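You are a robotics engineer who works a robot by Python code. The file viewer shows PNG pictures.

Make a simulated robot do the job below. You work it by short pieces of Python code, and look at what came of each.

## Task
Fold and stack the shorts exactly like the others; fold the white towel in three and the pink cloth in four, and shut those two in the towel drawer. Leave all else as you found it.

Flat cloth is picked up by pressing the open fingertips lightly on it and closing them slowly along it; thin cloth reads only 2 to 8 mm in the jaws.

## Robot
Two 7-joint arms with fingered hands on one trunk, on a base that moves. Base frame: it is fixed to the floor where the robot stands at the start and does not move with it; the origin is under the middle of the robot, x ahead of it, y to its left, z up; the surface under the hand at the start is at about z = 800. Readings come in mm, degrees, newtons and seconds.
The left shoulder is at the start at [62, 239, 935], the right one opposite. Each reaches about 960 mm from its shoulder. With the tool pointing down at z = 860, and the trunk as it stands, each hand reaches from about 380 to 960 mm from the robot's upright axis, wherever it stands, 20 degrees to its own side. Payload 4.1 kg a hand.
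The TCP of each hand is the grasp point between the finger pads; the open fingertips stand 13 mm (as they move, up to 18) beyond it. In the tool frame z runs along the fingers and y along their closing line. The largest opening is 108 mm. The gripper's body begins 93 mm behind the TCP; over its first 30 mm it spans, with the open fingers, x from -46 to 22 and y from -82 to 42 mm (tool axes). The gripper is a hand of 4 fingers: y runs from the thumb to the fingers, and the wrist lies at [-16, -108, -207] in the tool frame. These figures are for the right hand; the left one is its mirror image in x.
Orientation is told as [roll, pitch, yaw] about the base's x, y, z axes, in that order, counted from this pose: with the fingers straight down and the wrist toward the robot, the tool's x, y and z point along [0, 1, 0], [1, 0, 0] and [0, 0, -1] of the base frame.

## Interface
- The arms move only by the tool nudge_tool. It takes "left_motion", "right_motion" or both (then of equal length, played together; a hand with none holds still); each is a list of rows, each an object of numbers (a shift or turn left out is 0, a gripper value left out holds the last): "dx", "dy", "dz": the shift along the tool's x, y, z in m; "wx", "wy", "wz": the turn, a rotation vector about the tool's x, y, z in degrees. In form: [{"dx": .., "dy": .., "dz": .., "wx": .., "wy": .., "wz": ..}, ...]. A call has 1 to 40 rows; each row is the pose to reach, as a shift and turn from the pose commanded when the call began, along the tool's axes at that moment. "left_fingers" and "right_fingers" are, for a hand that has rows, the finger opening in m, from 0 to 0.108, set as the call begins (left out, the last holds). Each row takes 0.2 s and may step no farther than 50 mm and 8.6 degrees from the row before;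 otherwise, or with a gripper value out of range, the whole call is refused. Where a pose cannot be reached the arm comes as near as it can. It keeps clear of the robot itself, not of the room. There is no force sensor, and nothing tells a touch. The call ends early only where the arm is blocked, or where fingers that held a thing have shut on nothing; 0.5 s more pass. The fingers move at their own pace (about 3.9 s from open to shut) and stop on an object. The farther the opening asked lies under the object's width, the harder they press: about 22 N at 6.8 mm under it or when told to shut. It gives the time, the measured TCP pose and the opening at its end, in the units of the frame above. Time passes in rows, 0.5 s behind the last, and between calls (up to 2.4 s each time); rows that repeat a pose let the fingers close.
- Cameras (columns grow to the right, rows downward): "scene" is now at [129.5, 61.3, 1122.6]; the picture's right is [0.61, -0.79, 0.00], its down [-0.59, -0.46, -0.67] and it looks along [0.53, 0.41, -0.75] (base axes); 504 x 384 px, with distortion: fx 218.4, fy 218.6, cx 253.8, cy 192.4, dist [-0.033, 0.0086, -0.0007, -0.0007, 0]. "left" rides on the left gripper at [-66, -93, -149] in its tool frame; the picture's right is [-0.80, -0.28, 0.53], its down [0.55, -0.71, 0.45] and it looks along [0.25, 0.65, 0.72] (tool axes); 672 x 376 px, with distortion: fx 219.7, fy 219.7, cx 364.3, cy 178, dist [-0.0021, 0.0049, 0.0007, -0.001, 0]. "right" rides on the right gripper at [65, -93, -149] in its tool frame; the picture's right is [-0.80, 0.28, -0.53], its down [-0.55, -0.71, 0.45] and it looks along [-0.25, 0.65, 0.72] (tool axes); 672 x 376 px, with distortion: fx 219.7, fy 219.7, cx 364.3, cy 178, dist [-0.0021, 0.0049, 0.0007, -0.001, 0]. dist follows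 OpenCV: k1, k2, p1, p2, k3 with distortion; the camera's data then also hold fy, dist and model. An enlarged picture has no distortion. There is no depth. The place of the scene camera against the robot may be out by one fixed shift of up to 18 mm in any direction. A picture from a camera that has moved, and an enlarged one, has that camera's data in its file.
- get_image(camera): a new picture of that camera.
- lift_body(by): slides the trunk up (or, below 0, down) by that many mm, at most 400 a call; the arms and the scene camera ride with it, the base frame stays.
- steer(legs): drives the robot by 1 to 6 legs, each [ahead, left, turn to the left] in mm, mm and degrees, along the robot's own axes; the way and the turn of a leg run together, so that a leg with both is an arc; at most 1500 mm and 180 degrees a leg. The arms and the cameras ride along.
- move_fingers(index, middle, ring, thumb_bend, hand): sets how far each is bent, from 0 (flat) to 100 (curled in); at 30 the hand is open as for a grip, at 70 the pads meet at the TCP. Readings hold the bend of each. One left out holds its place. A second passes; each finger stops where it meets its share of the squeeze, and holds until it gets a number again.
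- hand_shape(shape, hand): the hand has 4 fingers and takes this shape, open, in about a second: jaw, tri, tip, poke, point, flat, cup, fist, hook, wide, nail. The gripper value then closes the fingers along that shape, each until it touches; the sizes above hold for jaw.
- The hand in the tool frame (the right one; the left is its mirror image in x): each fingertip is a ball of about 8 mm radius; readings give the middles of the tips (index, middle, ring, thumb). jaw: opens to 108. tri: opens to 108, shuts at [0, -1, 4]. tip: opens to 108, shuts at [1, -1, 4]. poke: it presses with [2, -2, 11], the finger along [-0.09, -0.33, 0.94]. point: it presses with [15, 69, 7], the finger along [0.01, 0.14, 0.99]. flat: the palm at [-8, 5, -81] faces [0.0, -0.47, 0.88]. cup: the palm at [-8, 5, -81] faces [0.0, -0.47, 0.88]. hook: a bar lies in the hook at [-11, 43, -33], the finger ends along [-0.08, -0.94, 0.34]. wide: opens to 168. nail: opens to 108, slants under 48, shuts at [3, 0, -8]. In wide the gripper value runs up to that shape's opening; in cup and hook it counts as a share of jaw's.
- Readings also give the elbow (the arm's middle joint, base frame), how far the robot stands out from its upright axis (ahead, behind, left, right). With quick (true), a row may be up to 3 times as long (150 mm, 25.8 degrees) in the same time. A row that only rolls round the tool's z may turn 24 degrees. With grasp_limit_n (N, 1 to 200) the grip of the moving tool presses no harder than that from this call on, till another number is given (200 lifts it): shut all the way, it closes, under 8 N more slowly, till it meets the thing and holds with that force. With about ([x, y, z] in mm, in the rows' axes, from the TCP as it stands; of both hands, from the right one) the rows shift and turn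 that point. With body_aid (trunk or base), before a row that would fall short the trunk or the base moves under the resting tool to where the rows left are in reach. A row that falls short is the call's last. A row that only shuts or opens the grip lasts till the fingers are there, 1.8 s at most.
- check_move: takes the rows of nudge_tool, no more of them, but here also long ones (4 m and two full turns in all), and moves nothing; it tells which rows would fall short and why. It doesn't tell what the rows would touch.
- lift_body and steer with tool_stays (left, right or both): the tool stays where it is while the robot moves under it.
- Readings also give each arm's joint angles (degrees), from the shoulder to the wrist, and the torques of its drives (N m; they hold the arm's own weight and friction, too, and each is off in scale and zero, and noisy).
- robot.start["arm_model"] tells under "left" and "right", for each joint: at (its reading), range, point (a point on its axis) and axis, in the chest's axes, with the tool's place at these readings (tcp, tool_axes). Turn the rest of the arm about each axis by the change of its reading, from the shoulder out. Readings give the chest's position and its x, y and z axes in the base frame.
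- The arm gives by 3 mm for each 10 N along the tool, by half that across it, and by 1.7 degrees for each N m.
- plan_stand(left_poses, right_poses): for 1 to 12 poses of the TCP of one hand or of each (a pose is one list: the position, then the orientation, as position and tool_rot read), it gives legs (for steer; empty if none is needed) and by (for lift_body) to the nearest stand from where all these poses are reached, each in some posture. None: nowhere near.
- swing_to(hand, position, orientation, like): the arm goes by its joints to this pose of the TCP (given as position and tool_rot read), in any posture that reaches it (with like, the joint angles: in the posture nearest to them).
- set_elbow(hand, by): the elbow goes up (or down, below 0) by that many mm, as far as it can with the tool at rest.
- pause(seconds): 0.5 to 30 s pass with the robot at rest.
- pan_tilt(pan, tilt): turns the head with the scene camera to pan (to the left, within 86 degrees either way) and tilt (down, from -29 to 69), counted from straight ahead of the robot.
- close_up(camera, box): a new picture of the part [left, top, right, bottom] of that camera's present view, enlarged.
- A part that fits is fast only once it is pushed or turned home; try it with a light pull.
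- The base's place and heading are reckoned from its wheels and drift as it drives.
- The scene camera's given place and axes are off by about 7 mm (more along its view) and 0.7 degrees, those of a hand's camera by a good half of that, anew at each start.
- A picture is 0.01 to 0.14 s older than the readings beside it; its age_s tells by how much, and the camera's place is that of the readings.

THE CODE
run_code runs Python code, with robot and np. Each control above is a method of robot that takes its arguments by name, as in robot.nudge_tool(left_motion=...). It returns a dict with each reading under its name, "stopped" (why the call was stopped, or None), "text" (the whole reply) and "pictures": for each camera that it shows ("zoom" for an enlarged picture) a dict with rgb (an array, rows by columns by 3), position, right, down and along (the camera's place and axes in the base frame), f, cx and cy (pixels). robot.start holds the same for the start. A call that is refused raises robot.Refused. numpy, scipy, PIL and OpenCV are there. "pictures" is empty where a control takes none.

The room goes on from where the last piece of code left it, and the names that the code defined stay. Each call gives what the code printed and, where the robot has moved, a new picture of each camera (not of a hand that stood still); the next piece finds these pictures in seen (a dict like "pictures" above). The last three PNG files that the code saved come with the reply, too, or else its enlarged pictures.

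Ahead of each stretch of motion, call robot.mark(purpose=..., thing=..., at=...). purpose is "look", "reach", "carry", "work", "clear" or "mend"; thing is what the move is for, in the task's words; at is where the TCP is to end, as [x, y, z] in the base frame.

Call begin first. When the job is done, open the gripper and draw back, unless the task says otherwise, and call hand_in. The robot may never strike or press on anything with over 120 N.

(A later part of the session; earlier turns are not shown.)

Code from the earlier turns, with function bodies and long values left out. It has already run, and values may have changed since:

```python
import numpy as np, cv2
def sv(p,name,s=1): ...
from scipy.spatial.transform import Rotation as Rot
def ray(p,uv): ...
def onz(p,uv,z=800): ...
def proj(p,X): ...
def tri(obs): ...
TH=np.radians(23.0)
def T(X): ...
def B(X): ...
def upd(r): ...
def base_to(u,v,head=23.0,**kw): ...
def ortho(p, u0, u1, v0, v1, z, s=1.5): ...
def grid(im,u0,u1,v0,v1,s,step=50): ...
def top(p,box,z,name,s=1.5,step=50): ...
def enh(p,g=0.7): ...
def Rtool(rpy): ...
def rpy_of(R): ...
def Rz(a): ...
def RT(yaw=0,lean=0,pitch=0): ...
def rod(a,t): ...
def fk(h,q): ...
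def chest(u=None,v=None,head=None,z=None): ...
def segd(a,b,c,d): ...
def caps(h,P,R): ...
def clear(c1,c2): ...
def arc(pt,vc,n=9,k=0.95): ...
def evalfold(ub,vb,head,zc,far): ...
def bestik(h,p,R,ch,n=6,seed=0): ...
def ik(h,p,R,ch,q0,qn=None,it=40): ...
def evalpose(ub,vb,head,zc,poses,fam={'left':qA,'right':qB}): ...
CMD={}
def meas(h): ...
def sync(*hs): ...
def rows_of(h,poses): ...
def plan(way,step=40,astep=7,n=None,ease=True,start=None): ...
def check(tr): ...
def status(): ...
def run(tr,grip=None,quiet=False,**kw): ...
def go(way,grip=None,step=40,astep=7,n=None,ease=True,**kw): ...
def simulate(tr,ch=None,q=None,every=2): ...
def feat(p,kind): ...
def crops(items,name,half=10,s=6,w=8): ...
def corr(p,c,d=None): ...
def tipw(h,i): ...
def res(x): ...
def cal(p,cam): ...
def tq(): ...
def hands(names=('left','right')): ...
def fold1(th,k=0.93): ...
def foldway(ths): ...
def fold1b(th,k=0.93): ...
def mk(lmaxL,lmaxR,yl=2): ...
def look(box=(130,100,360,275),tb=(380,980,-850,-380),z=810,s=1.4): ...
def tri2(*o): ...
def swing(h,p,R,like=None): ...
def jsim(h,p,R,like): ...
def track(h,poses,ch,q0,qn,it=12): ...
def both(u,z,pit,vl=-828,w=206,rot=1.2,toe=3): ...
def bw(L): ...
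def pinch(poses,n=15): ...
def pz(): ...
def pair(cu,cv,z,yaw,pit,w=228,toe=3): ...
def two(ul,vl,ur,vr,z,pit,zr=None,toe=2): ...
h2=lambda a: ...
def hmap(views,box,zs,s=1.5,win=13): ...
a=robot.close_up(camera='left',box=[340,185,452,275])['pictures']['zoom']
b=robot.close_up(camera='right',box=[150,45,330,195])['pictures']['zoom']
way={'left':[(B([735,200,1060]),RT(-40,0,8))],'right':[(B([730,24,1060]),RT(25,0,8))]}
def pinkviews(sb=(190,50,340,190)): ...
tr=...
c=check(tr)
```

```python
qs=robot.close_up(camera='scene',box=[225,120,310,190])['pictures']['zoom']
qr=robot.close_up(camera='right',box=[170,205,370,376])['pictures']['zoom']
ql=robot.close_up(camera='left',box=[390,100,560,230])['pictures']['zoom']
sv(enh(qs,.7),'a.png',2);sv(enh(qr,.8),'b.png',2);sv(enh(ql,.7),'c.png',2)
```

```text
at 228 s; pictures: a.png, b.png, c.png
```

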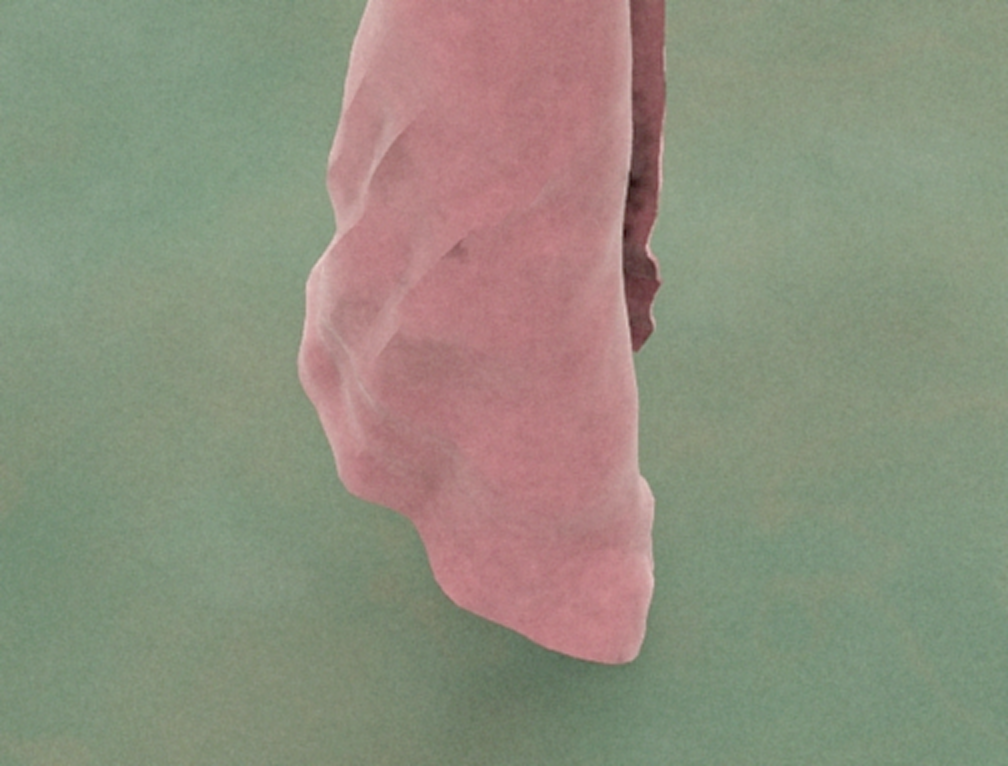

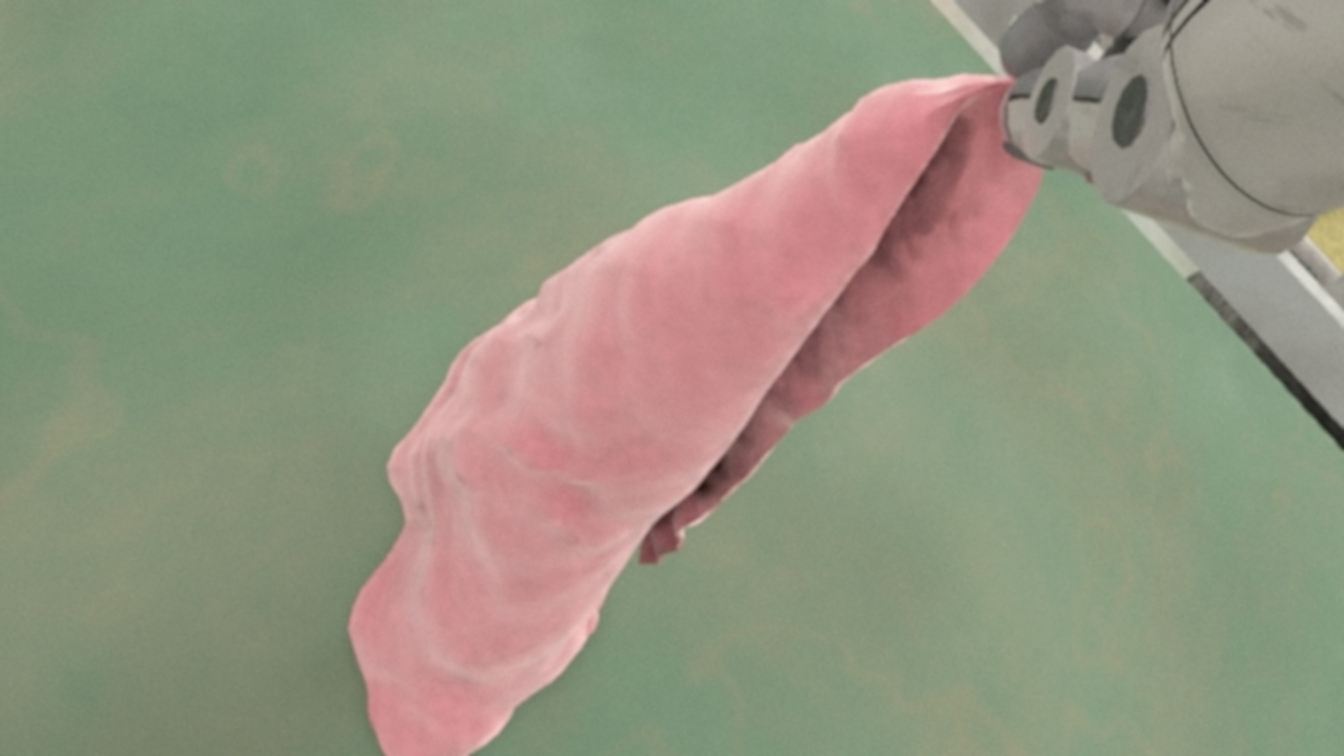

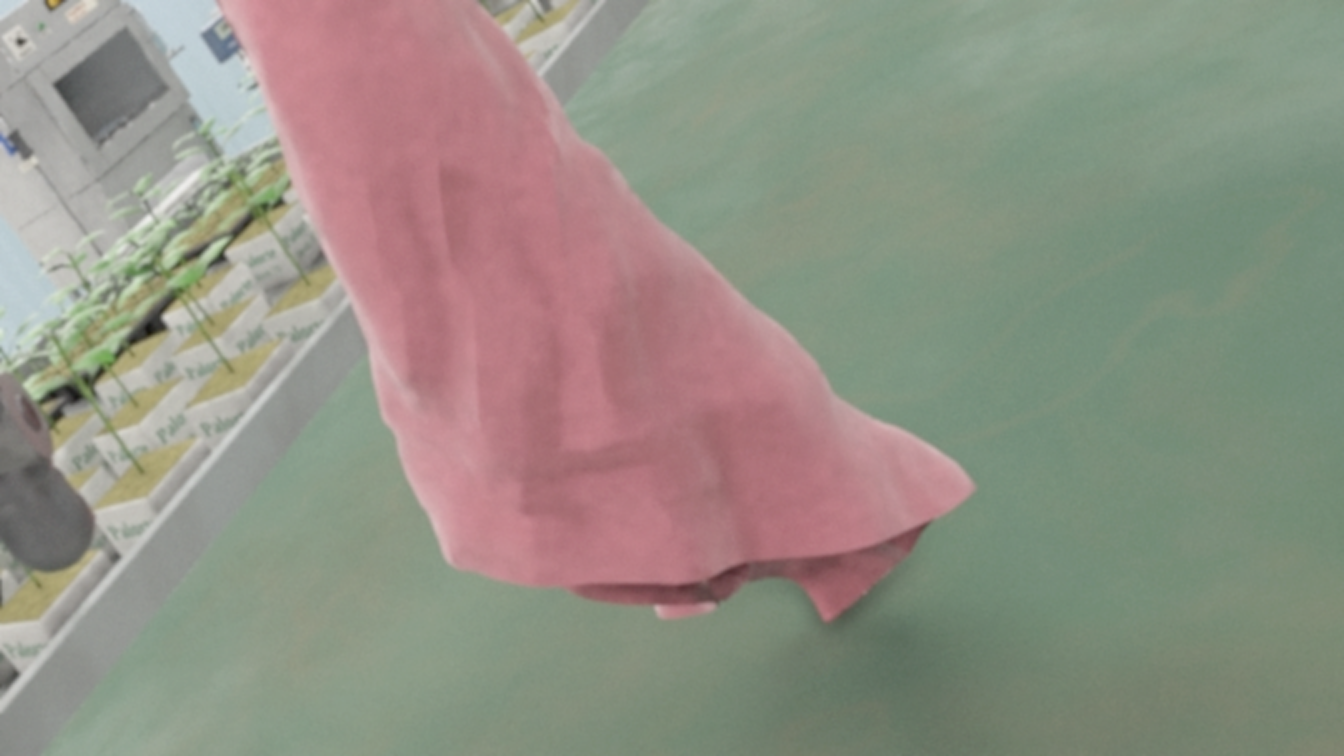

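```python
print('C4');tri2((qs,'scene',h2([640,350])),(qr,'right',h2([642,562])))
print('C3');tri2((qs,'scene',h2([650,490])),(ql,'left',h2([828,620])))
for yw in (125,115,105):
    tr=plan({'right':[(B([690,80,1160]),RT(70,0,8)),(B([680,70,1160]),RT(yw,0,0))]},step=30,astep=7);c=check(tr)
    if 'every row' in c['text']: break
if 'every row' in c['text']:
    robot.mark(purpose='work',thing='pink cloth',at=B([680,70,1160]).tolist())
    run(tr);pinkviews((190,40,350,190))
```

```text
C4
[690.2  65.3 907.1] [0. 0.]
C3
[707.8  53.  803.3] [16.3 16.3]
check: every row is in reach
right fingertips at the last pose, as now bent (base frame): [[590.0, 326.0, 1155.0], [600.0, 340.0, 1156.0], [613.0, 353.0, 1159.0], [602.0, 325.0, 1157.0]]
left T [ 639.5  300.  1000.7] err [-0.5 -0.   0.7] ang 0.1 grip 46.7 q [ 20.  76. -41. 141.  17. -22.  52.] elb [ 284.  718. 1094.]
right T [ 678.6   69.7 1160.7] err [-1.4 -0.3  0.7] ang 0.2 grip 0.0 q [105.  55. -76.  97. 145. -76. -61.] elb [ 540. -281. 1358.]
at 232 s; pictures: scene, right, a.png, b.png
```

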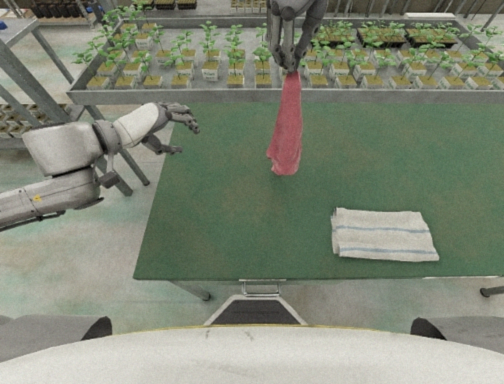

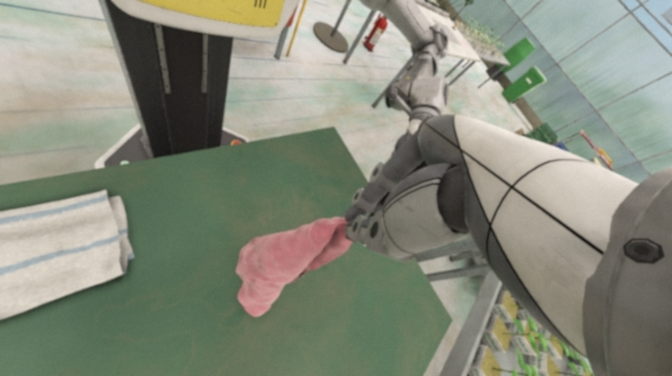

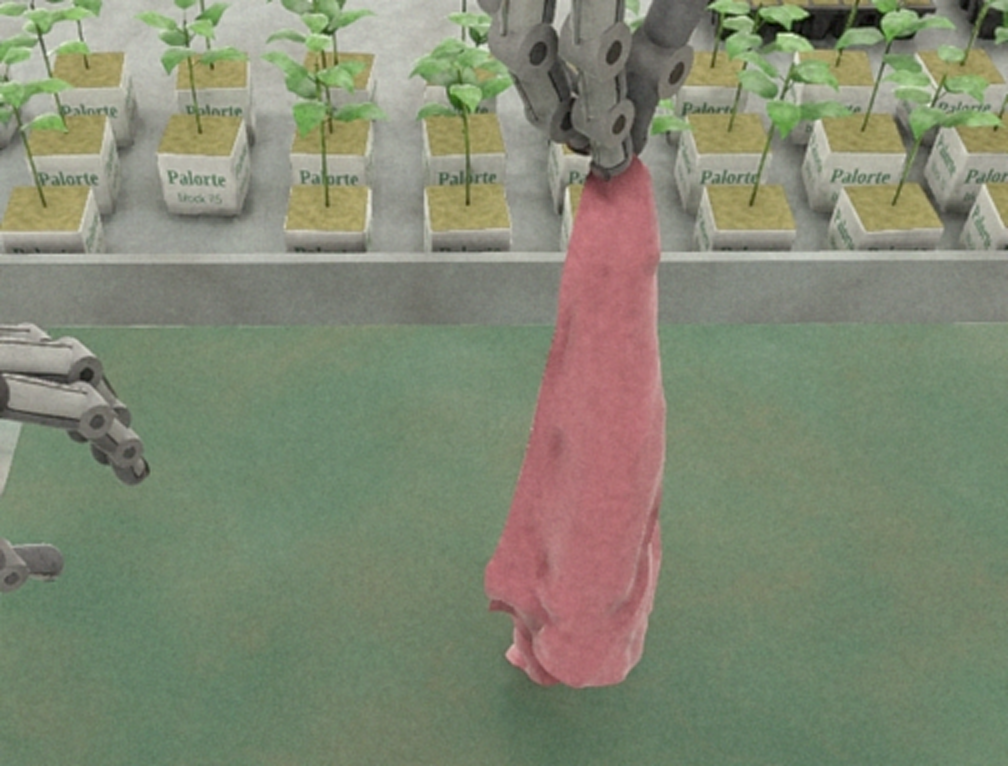

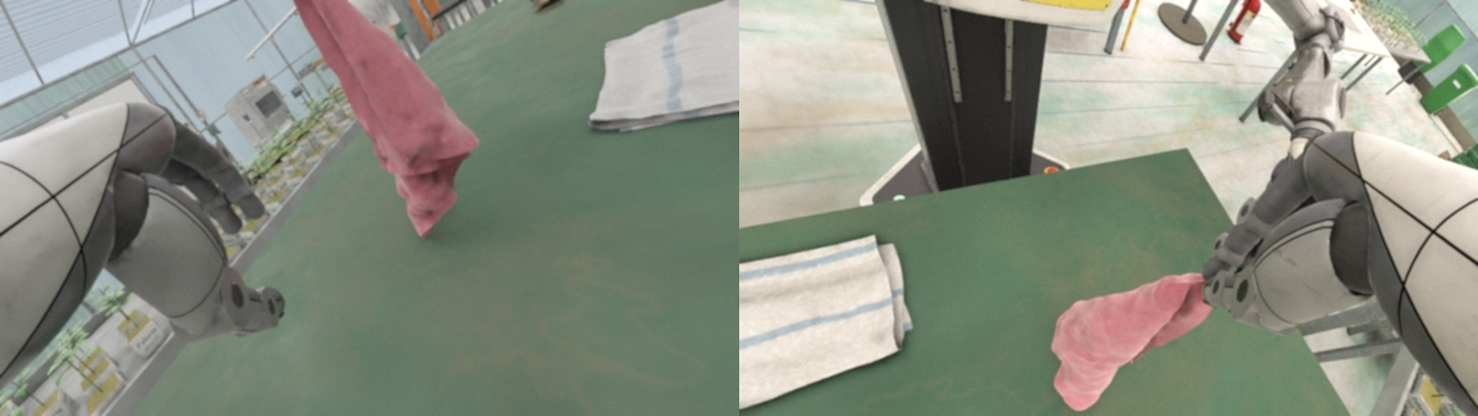

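```python
qs=robot.close_up(camera='scene',box=[240,120,324,184])['pictures']['zoom']
ql=robot.close_up(camera='left',box=[380,110,540,220])['pictures']['zoom']
ql2=robot.close_up(camera='left',box=[330,0,560,220])['pictures']['zoom']
sv(enh(qs,.7),'a.png',2);sv(enh(ql,.7),'b.png',2);sv(enh(ql2,.7),'c.png',2)
```

```text
at 232 s; pictures: a.png, b.png, c.png
```

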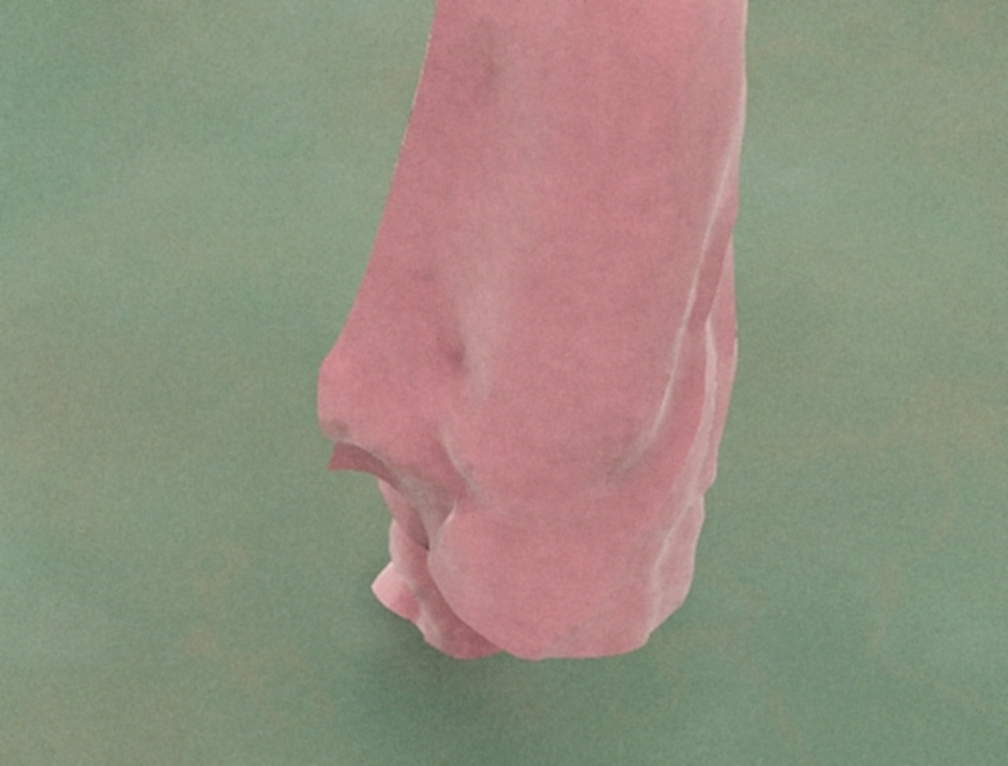

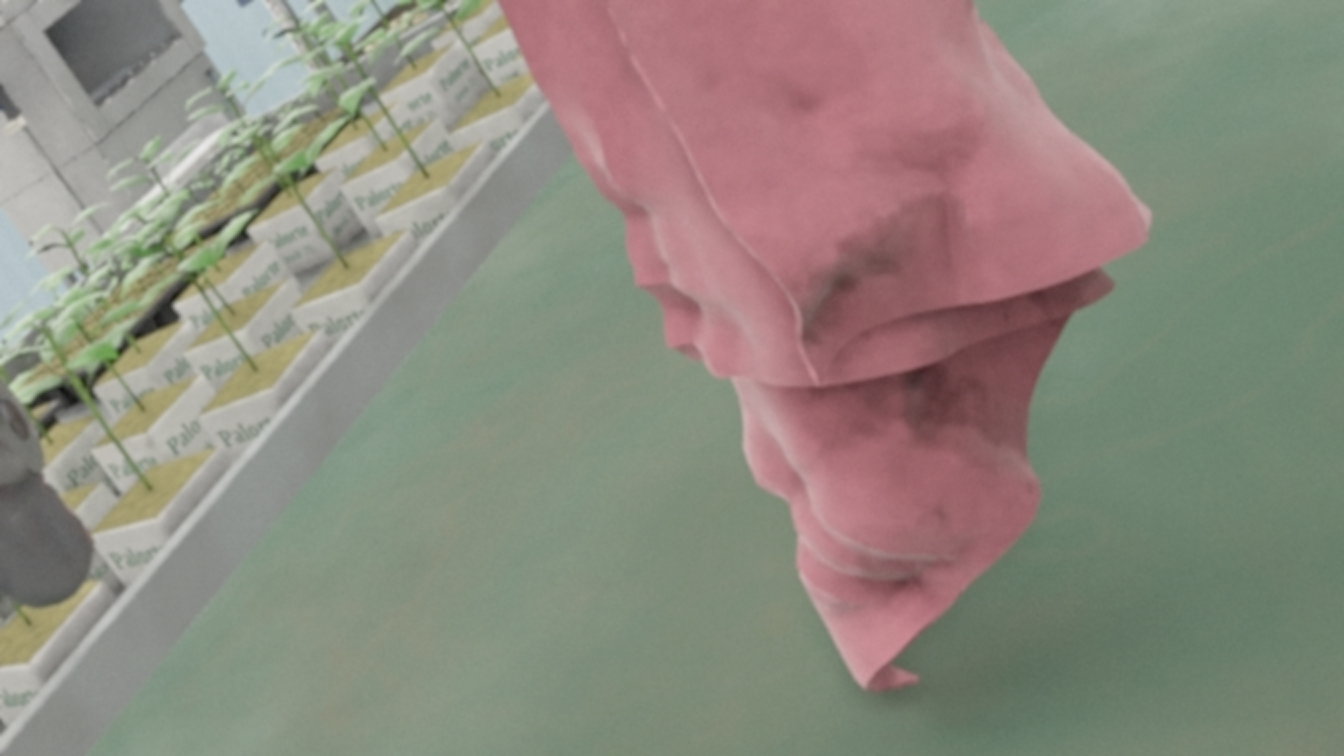

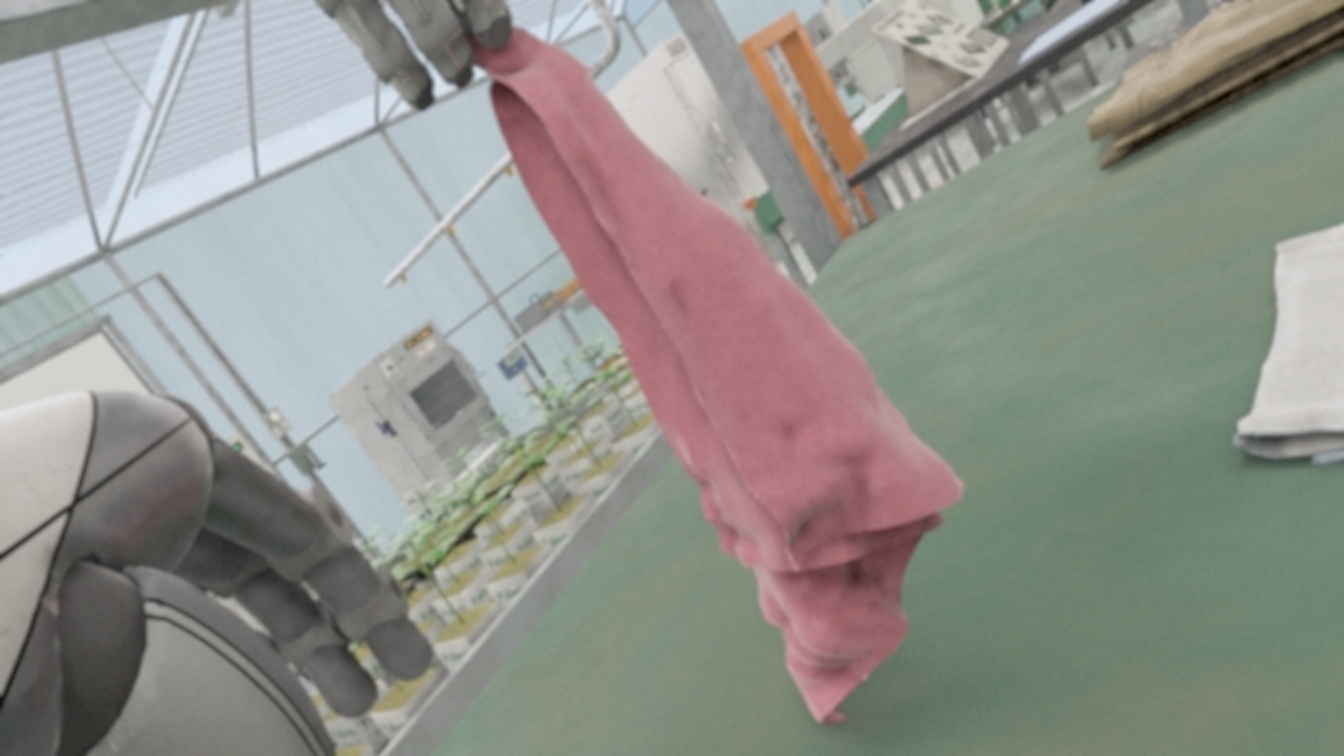

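```python
print('C2');C2=tri2((qs,'scene',h2([328,468])),(ql,'left',h2([818,383])))
def curve_match(pa_,ca,pts,pb_,cb,poly):
    poly=np.array(poly,float);P=np.vstack([np.linspace(poly[i],poly[i+1],20) for i in range(len(poly)-1)])
    for uv in pts:
        res_=[tri([(cal(pa_,ca),uv),(cal(pb_,cb),q)]) for q in P];k=int(np.argmin([r[1][0] for r in res_]));print('  ',T(res_[k][0]),round(res_[k][1][0],1))
curve_match(qs,'scene',np.array([[333,440],[320,380],[350,315],[380,230],[410,120]])/2,ql,'left',np.array([[818,383],[802,340],[797,305],[765,268],[722,220],[680,140],[640,70],[608,10]])/2)
print('bottom edge')
curve_match(qs,'scene',np.array([[375,475],[400,495],[430,545],[450,610],[540,658]])/2,ql,'left',np.array([[818,383],[850,340],[900,320],[980,303],[1080,272],[1148,240]])/2)
print('C3');tri2((qs,'scene',h2([373,587])),(ql,'left',h2([868,687])))
print(T(cal(ql,'left')['position']))
```

```text
C2
[656.6 101.6 913.5] [0. 0.]
   [654.4 101.  925.7] 0.0
   [651.9 105.  948.1] 0.1
   [657.   99.2 962.8] 0.1
   [659.2  94.3 985.7] 0.1
   [ 665.4   88.6 1004.6] 4.2
bottom edge
   [653.6  90.8 914.9] 0.0
   [648.7  85.  913.9] 0.0
   [636.8  78.  910.5] 0.1
   [619.5  73.6 909.2] 0.0
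   [612.2  52.7 901.7] 0.1
C3
[699.9  84.7 814. ] [0.8 0.8]
[ 480.   370.  1069.7]
at 232 s; pictures: none, as the robot has not moved
```

```python
RLt=RT(-5,-75,0)
way={'left':[(B([650,230,975]),RT(-20,-45,15)),(B([656,150,944]),RLt),(B([655,125,937]),RLt)]}
tr=plan(way,step=30);c=check(tr)
robot.mark(purpose='reach',thing='pink cloth',at=B([653,93,929]).tolist())
if 'every row' in c['text']:
    run(tr,{'left':30})
    qs=robot.close_up(camera='scene',box=[225,120,325,196])['pictures']['zoom']
    ql=robot.close_up(camera='left',box=[320,130,520,300])['pictures']['zoom']
    sv(enh(qs,.7),'a.png',2);sv(enh(ql,.7),'b.png',2)
```

```text
check: every row is in reach
left fingertips at the last pose, as now bent (base frame): [[585.0, 374.0, 945.0], [583.0, 379.0, 927.0], [581.0, 387.0, 910.0], [526.0, 359.0, 933.0]]
left T [654.4 124.5 937.5] err [-0.6 -0.5  0.5] ang 0.2 grip 29.9 q [ 19.  39. -43. 127.  35. -29.  88.] elb [330. 575. 899.]
right T [ 678.8   68.7 1160.5] err [-1.2 -1.3  0.5] ang 0.2 grip 0.0 q [105.  55. -76.  97. 145. -76. -61.] elb [ 540. -281. 1358.]
at 236 s; pictures: scene, left, a.png, b.png
```

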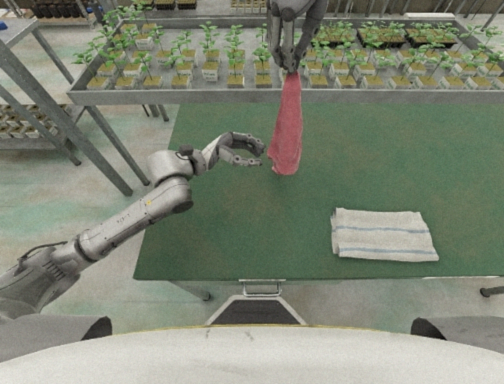

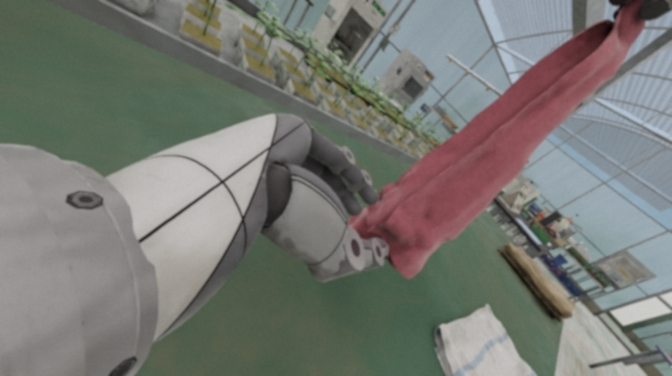

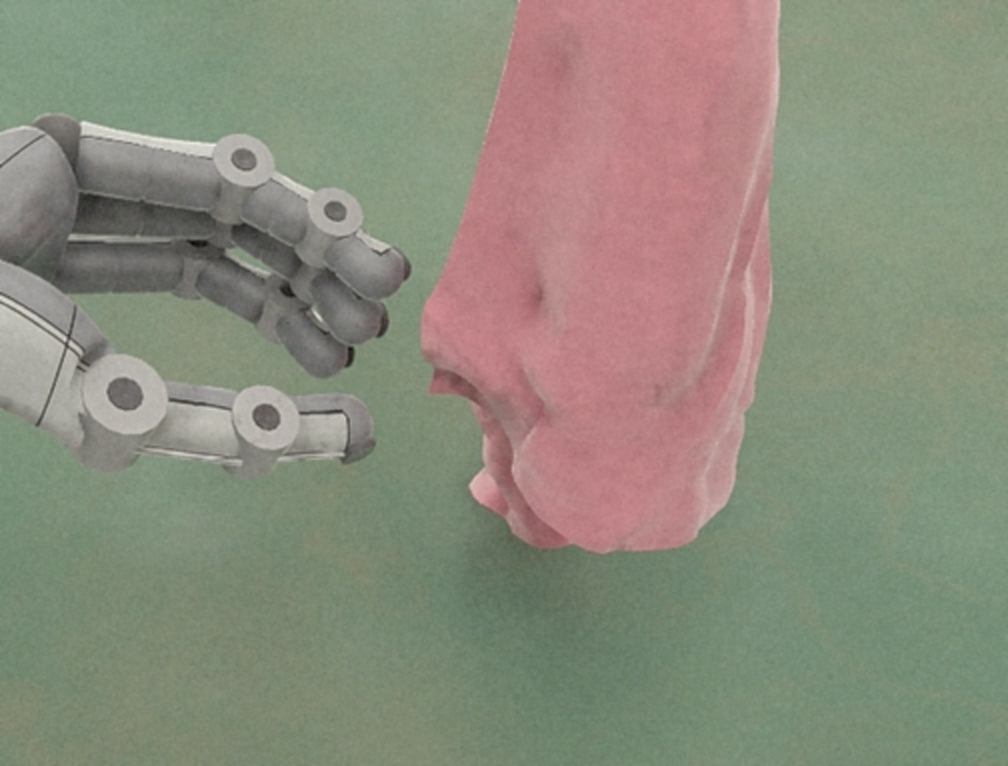

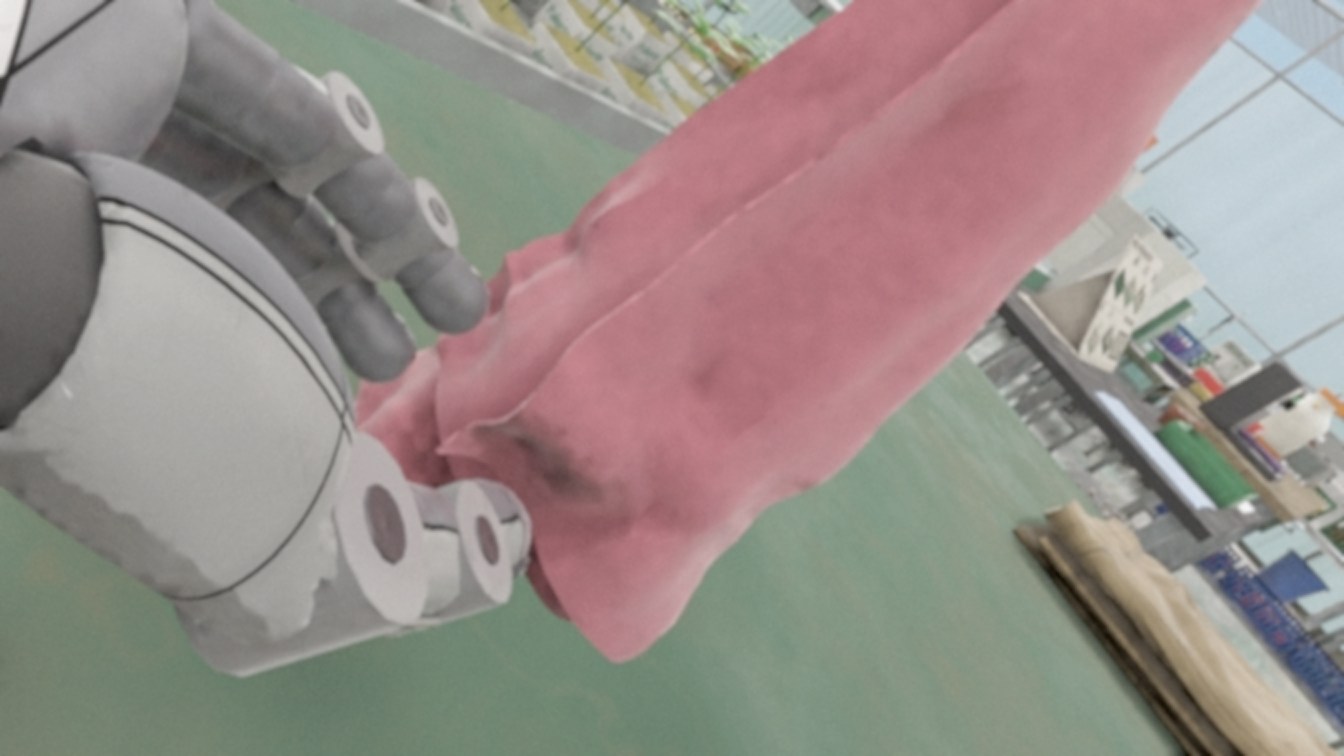

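```python
tri2((qs,'scene',h2([428,392])),(ql,'left',h2([438,450])))
go({'left':[(B([652,92,931]),RLt)]},step=12,quiet=True)
robot.mark(purpose='work',thing='pink cloth',at=B([652,92,931]).tolist())
pinch({'left':CMD['left']},8);tq()
qs=robot.close_up(camera='scene',box=[225,120,325,196])['pictures']['zoom']
ql=robot.close_up(camera='left',box=[320,130,520,300])['pictures']['zoom']
sv(enh(qs,.7),'a.png',2);sv(enh(ql,.7),'b.png',2)
```

```text
[658.8 100.5 913.3] [0.2 0.2]
left T [651.8  91.3 931.6] err [-0.2 -0.7  0.6] ang 0.2 grip 0.0 q [ 18.  33. -44. 126.  31. -32.  88.] elb [333. 541. 877.]
right T [ 678.9   68.4 1160.4] err [-1.1 -1.6  0.4] ang 0.2 grip 0.0 q [105.  55. -76.  97. 145. -76. -61.] elb [ 540. -281. 1358.]
left [13.95, 4.17, 6.66, 7.28, -0.96, 1.4, -0.17] [70.0, 72.0, 72.0, 70.0] [[-8.1, 1.0, 3.6], [11.6, 1.3, 3.1], [27.3, -0.1, -0.2], [-0.8, -8.0, 4.9]]
right [24.44, 5.72, 10.85, -2.98, -0.26, 0.16, -0.17] [70.0, 71.0, 72.0, 70.0] [[6.7, 5.7, 4.8], [-11.3, 4.3, 5.3], [-28.8, -0.8, 0.9], [1.9, -5.5, 2.4]]
at 241 s; pictures: scene, left, a.png, b.png
```

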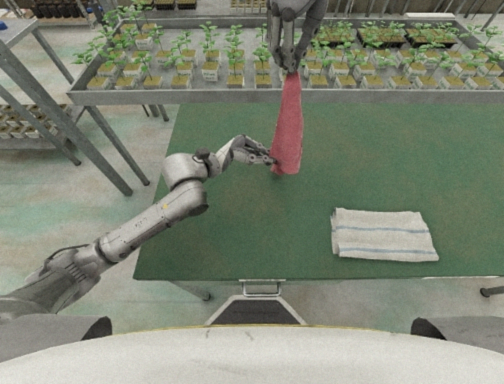

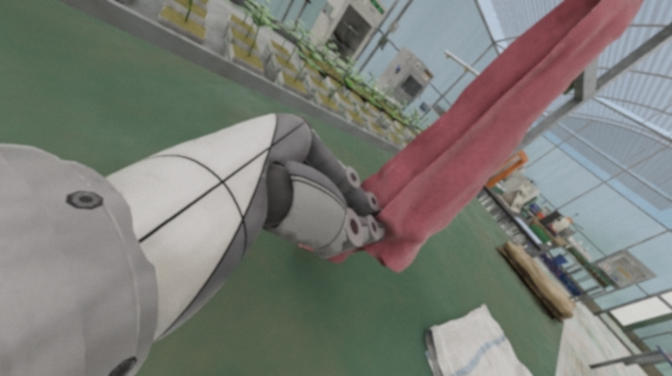

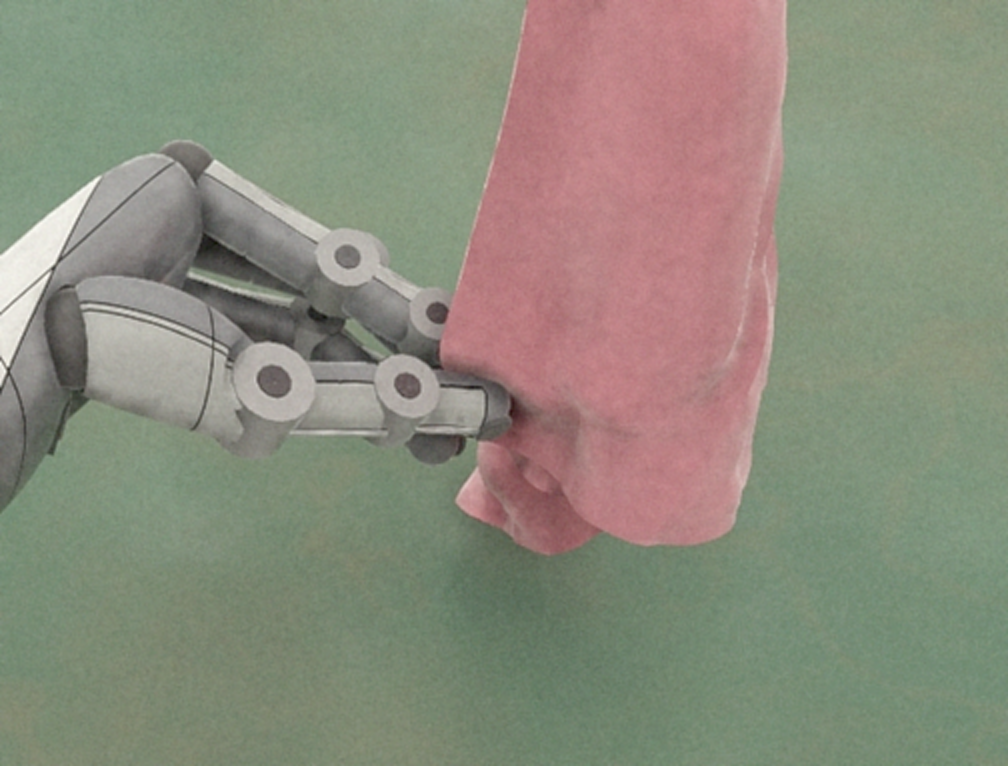

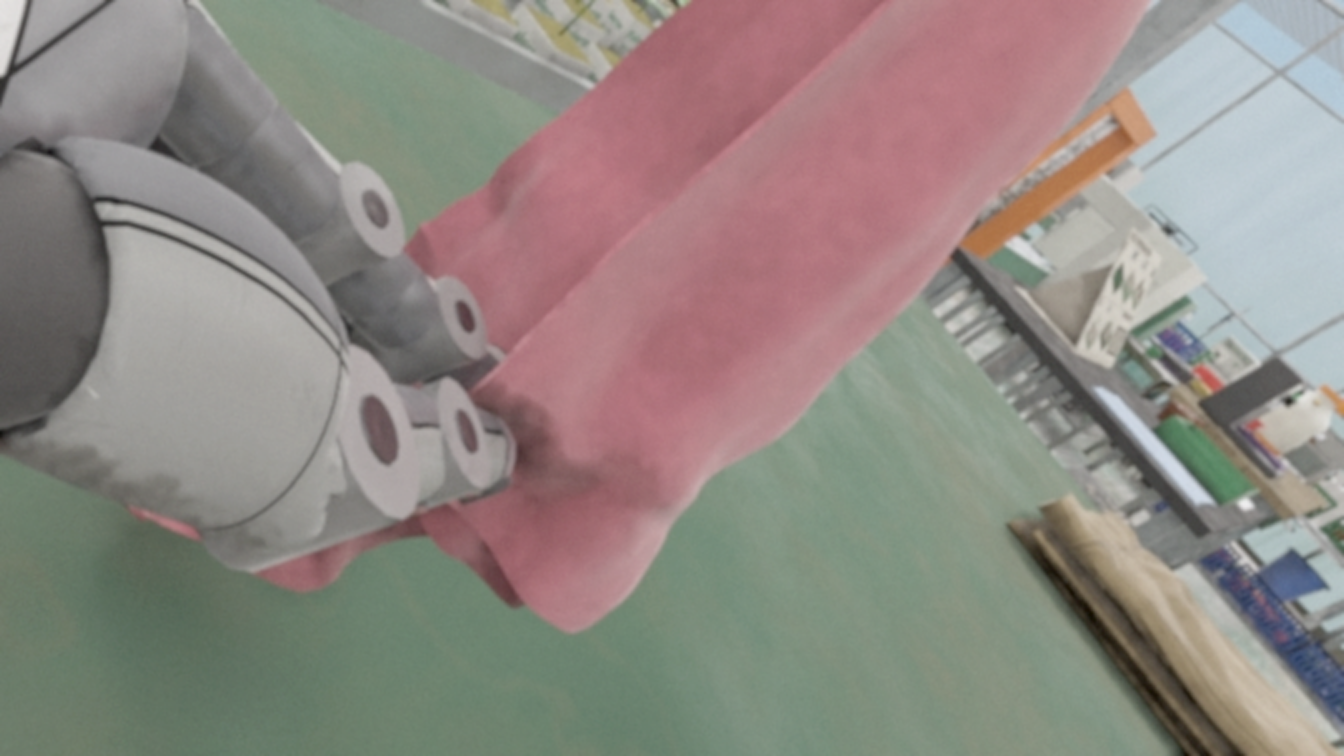

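```python
Lw=[];Rw=[]
for f in(0.25,0.5,0.75,1):
    ph=np.radians(6+84*f);c0=np.array([665+25*f,80+45*f,1046+44*f]);d=226+4*f
    e=np.array([-0.115*(1-f),np.sin(ph),-np.cos(ph)]);e/=np.linalg.norm(e)
    Lw.append((B(c0+e*d/2),RT(-5,-75+68*f,10*f)));Rw.append((B(c0-e*d/2),RT(125-10*f,0,0)))
tr=plan({'left':Lw,'right':Rw},step=25,astep=6);c=check(tr)
robot.mark(purpose='work',thing='pink cloth',at=Lw[-1][0].tolist())
if 'every row' in c['text']:
    run(tr);pinkviews((170,50,350,190))
```

```text
check: every row is in reach
left fingertips at the last pose, as now bent (base frame): [[545.0, 482.0, 1088.0], [539.0, 500.0, 1086.0], [533.0, 517.0, 1087.0], [535.0, 486.0, 1085.0]]
right fingertips at the last pose, as now bent (base frame): [[622.0, 277.0, 1085.0], [635.0, 289.0, 1085.0], [649.0, 299.0, 1089.0], [633.0, 273.0, 1087.0]]
left T [ 689.6  239.4 1091. ] err [-0.4 -0.6  1. ] ang 0.3 grip 0.0 q [ 66.  57. -50. 142.  47. -92.  85.] elb [ 494.  609. 1159.]
right T [ 688.7    9.3 1090.6] err [-1.3 -0.7  0.6] ang 0.4 grip 0.0 q [ 98.  64. -79. 105. 139. -67. -59.] elb [ 517. -338. 1327.]
at 245 s; pictures: scene, right, left, a.png, b.png
```

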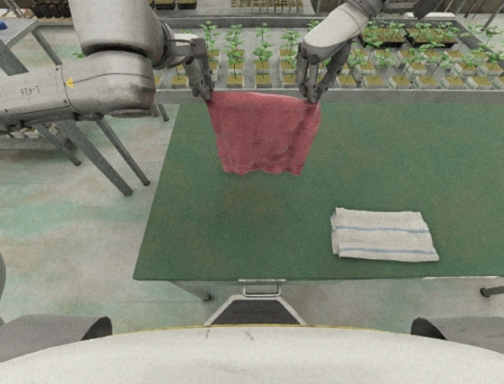

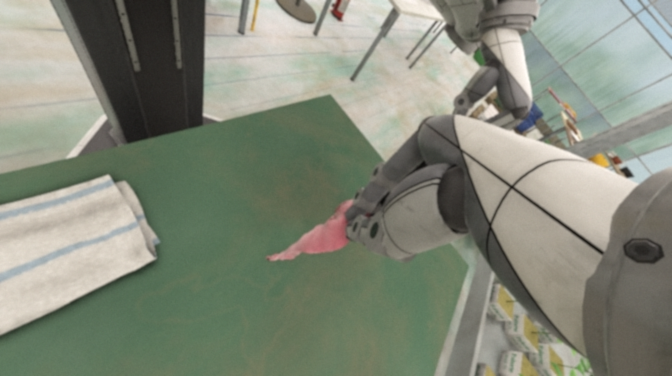

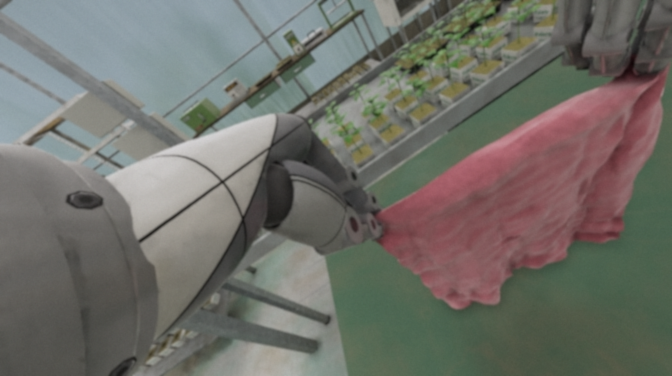

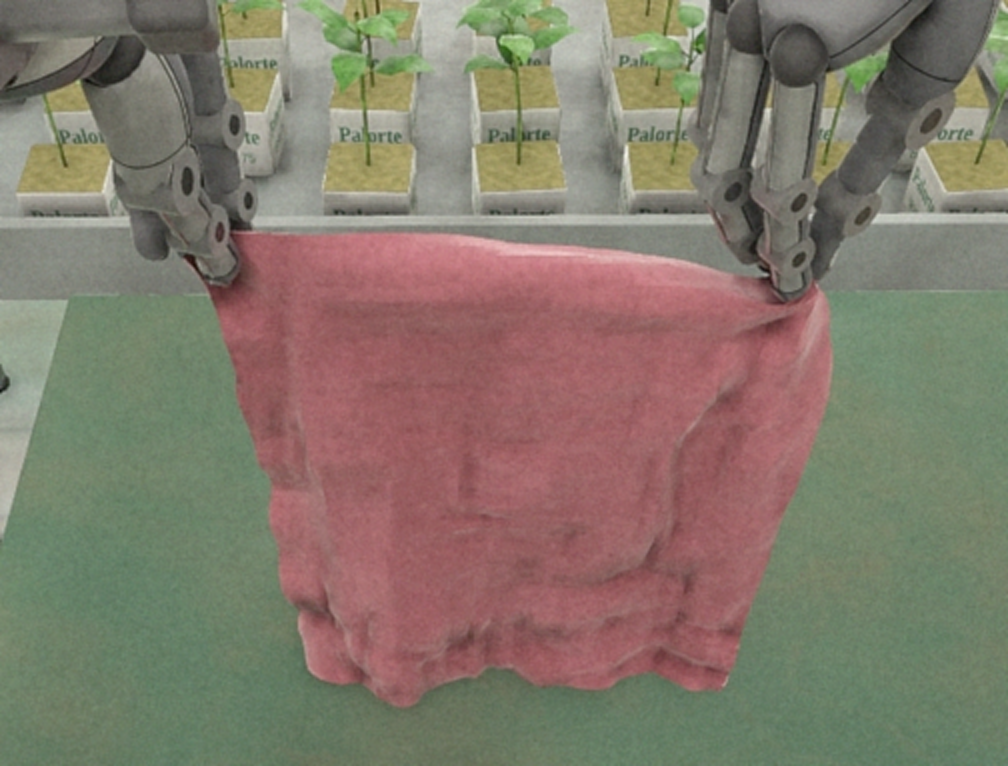

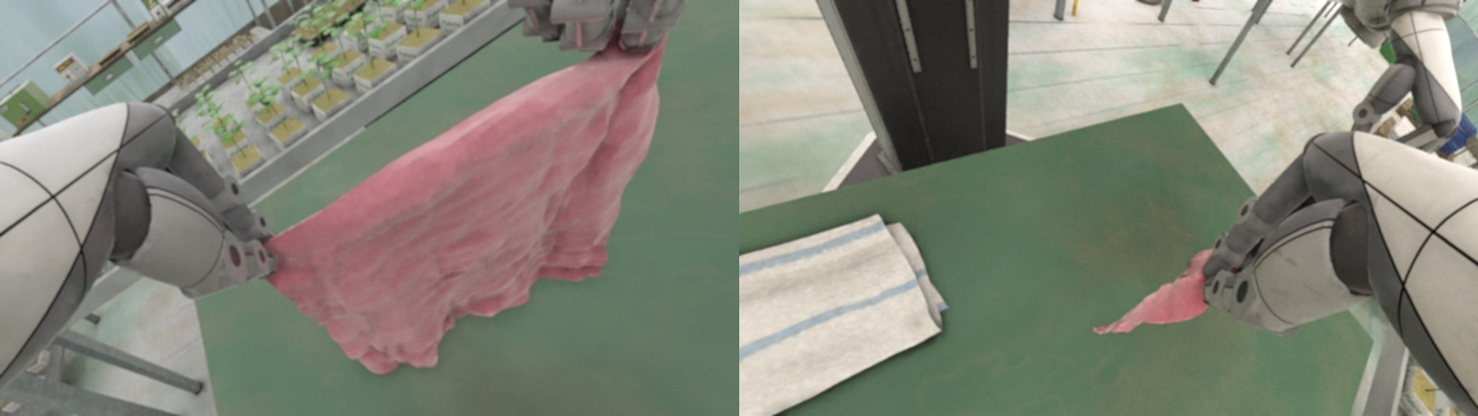

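```python
qs=robot.close_up(camera='scene',box=[190,80,340,194])['pictures']['zoom'];sv(enh(qs,.8),'a.png',2)
def onu(p,uv,u):
    o=T(p['position']);d=T(ray(p,uv));return o+d*((u-o[0])/d[:,:1])
print(onu(cal(seen['scene'],'scene'),[[300,175],[222,170],[240,177],[262,171],[290,174],[216,91],[260,92],[320,108]],688))
tri2((seen['scene'],'scene',[299.5,174.5]),(seen['right'],'right',[267,259]))
tri2((seen['scene'],'scene',[299.5,174.5]),(seen['left'],'left',[621,236]))
robot.mark(purpose='work',thing='pink cloth',at=B([540,240,1090]).tolist())
base_to(-30,120,24.8);sync();status()
```

```text
[[ 688.   -10.   804.1]
 [ 688.   242.6  818.1]
 [ 688.   186.6  782.9]
 [ 688.   113.9  819.1]
 [ 688.    22.9  807.8]
 [ 688.   220.5 1094.7]
 [ 688.   125.5 1094.3]
 [ 688.   -11.7 1058.3]]
[662.2   1.3 842.1] [1.6 1.6]
[652.1   2.1 855.1] [1. 1.]
base [-24.4 118. ] 24.6
left T [ 536.   243.  1090.8] err [0. 0. 0.] ang 0.0 grip 0.0 q [ 66.  57. -51. 141.  47. -92.  85.] elb [ 341.  613. 1159.]
right T [ 535.6   13.2 1090.1] err [0. 0. 0.] ang 0.0 grip 0.0 q [ 98.  64. -79. 105. 139. -67. -59.] elb [ 364. -334. 1326.]
at 249 s; pictures: scene, right, left, a.png
```

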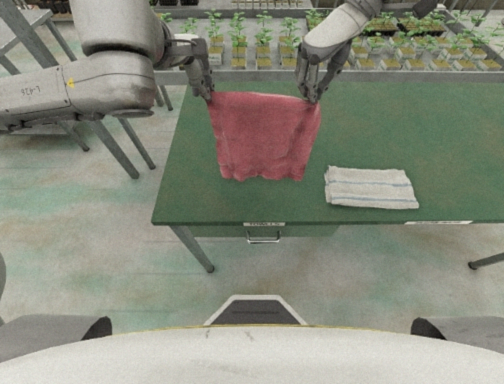

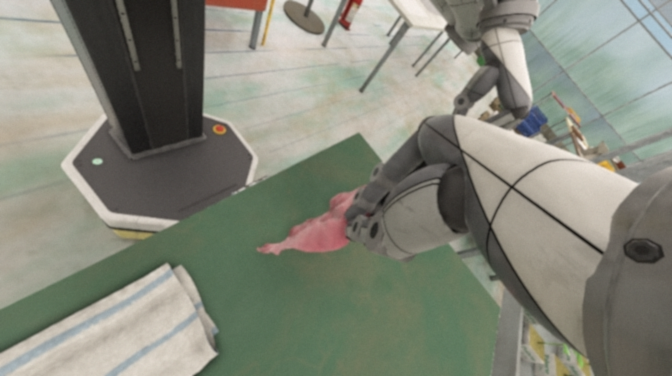

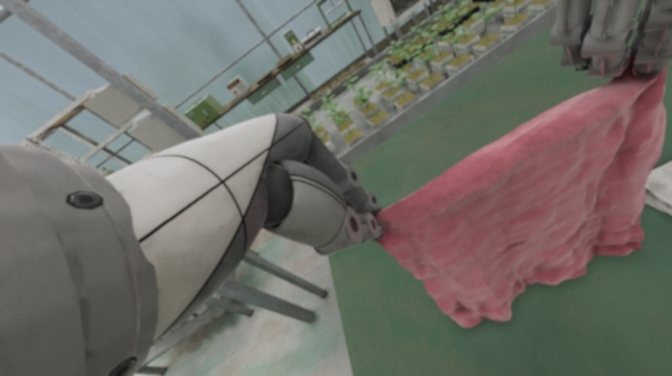

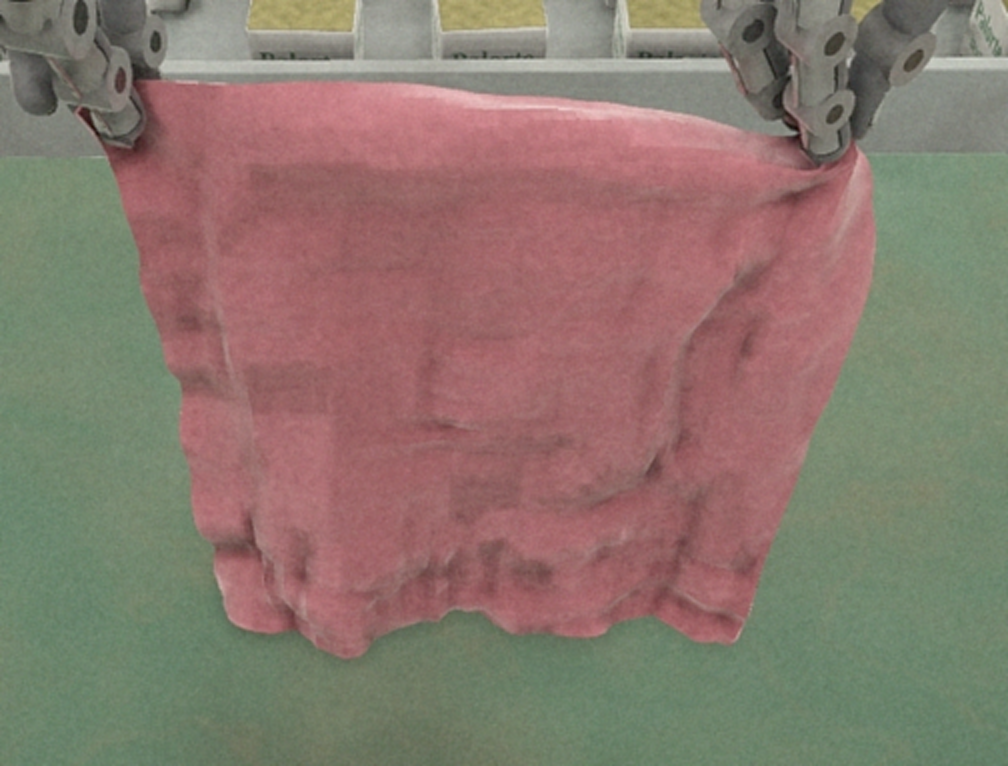

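```python
def pk(u,z,pit,zr=None,ur=None,vl=243,w=231,lean=-7):
    Rp=Rz(np.degrees(TH))@Rot.from_euler('y',-pit,degrees=True).as_matrix()@Rz(-np.degrees(TH))
    return (B([u,vl,z]),Rp@RT(-5,lean,0)),(B([u if ur is None else ur,vl-w,z-4 if zr is None else zr]),Rz(np.degrees(TH))@Rot.from_euler('y',-pit*.6,degrees=True).as_matrix()@Rz(-np.degrees(TH))@RT(115))
L=[pk(450,1092,-4),pk(405,1072,-12),pk(440,1030,-16),pk(520,965,-18),pk(590,922,-18)]
robot.mark(purpose='work',thing='pink cloth',at=L[-1][0][0].tolist())
tr=plan(bw(L),step=22);c=check(tr)
if 'every row' in c['text']:
    run(tr);p=look((180,110,350,240),(380,700,-80,330),803,2.2)
```

```text
check: left hand would fall short: row 3, 4, 5, 6, 7, 8, 9 (row 3: joint 4, 6 at its end (1 is at the shoulder); short by 9.0 mm and 1.0 degrees; another posture of the arm reaches the last pose; with body_aid the robot looks for a place from which the rows are in reach)
left fingertips at the last pose, as now bent (base frame): [[453.0, 445.0, 918.0], [443.0, 464.0, 918.0], [438.0, 480.0, 918.0], [442.0, 450.0, 920.0]]
right fingertips at the last pose, as now bent (base frame): [[528.0, 241.0, 915.0], [541.0, 253.0, 912.0], [556.0, 263.0, 912.0], [540.0, 237.0, 915.0]]
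at 249 s; pictures: scene
```

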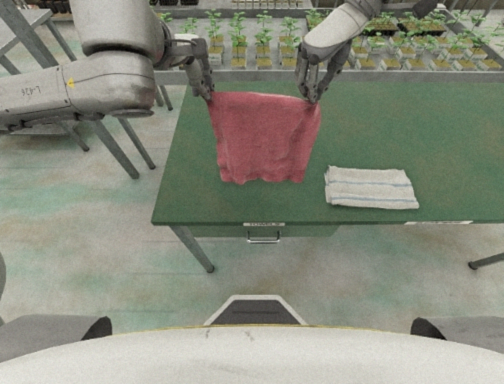

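```python
def pk(u,z,pit,zr=None,ur=None,vl=243,w=231,lean=-7,yl=-5):
    Rp=lambda a:Rz(np.degrees(TH))@Rot.from_euler('y',-a,degrees=True).as_matrix()@Rz(-np.degrees(TH))
    return (B([u,vl,z]),Rp(pit)@RT(yl,lean,0)),(B([u if ur is None else ur,vl-w,z-4 if zr is None else zr]),Rp(pit*.6)@RT(115))
ok=False
for du,yl,ln,pm in((20,-15,-7,1),(35,-15,-7,1),(35,-25,-12,1),(50,-15,-12,1),(65,-15,-12,1)):
    L=[pk(470+du*.5,1090,-6*pm,yl=(yl-5)/2,lean=ln),pk(405+du,1068,-18*pm,yl=yl,lean=ln),pk(440+du,1028,-18*pm,yl=yl,lean=ln),pk(520+du,964,-18,yl=yl,lean=ln),pk(590+du,922,-16,yl=yl,lean=ln)]
    tr=plan(bw(L),step=22);c=robot.check_move(**{h+'_motion':rows_of(h,tr[h]) for h in tr});print(du,yl,ln,c['text'][:130])
    if 'every row' in c['text']: ok=True;break
if ok:
    robot.mark(purpose='work',thing='pink cloth',at=L[-1][0][0].tolist())
    run(tr);p=look((180,110,350,240),(380,700,-80,330),803,2.2)
```

```text
20 -15 -7 every row is in reach
left fingertips at the last pose, as now bent (base frame): [[470.0, 453.0, 919.0], [464.0, 472.0, 917.0], [
left T [609.6 241.9 922.9] err [-0.4 -1.1  0.9] ang 0.5 grip 0.0 q [ 60.  47. -55. 109.  65. -78.  57.] elb [ 358.  572. 1091.]
right T [609.7  12.9 918.1] err [-0.3  0.9  0.1] ang 0.1 grip 0.0 q [ 82.  46. -81.  77. 136. -74. -73.] elb [ 427. -266. 1209.]
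at 255 s; pictures: scene, right, left, a.png, b.png
```

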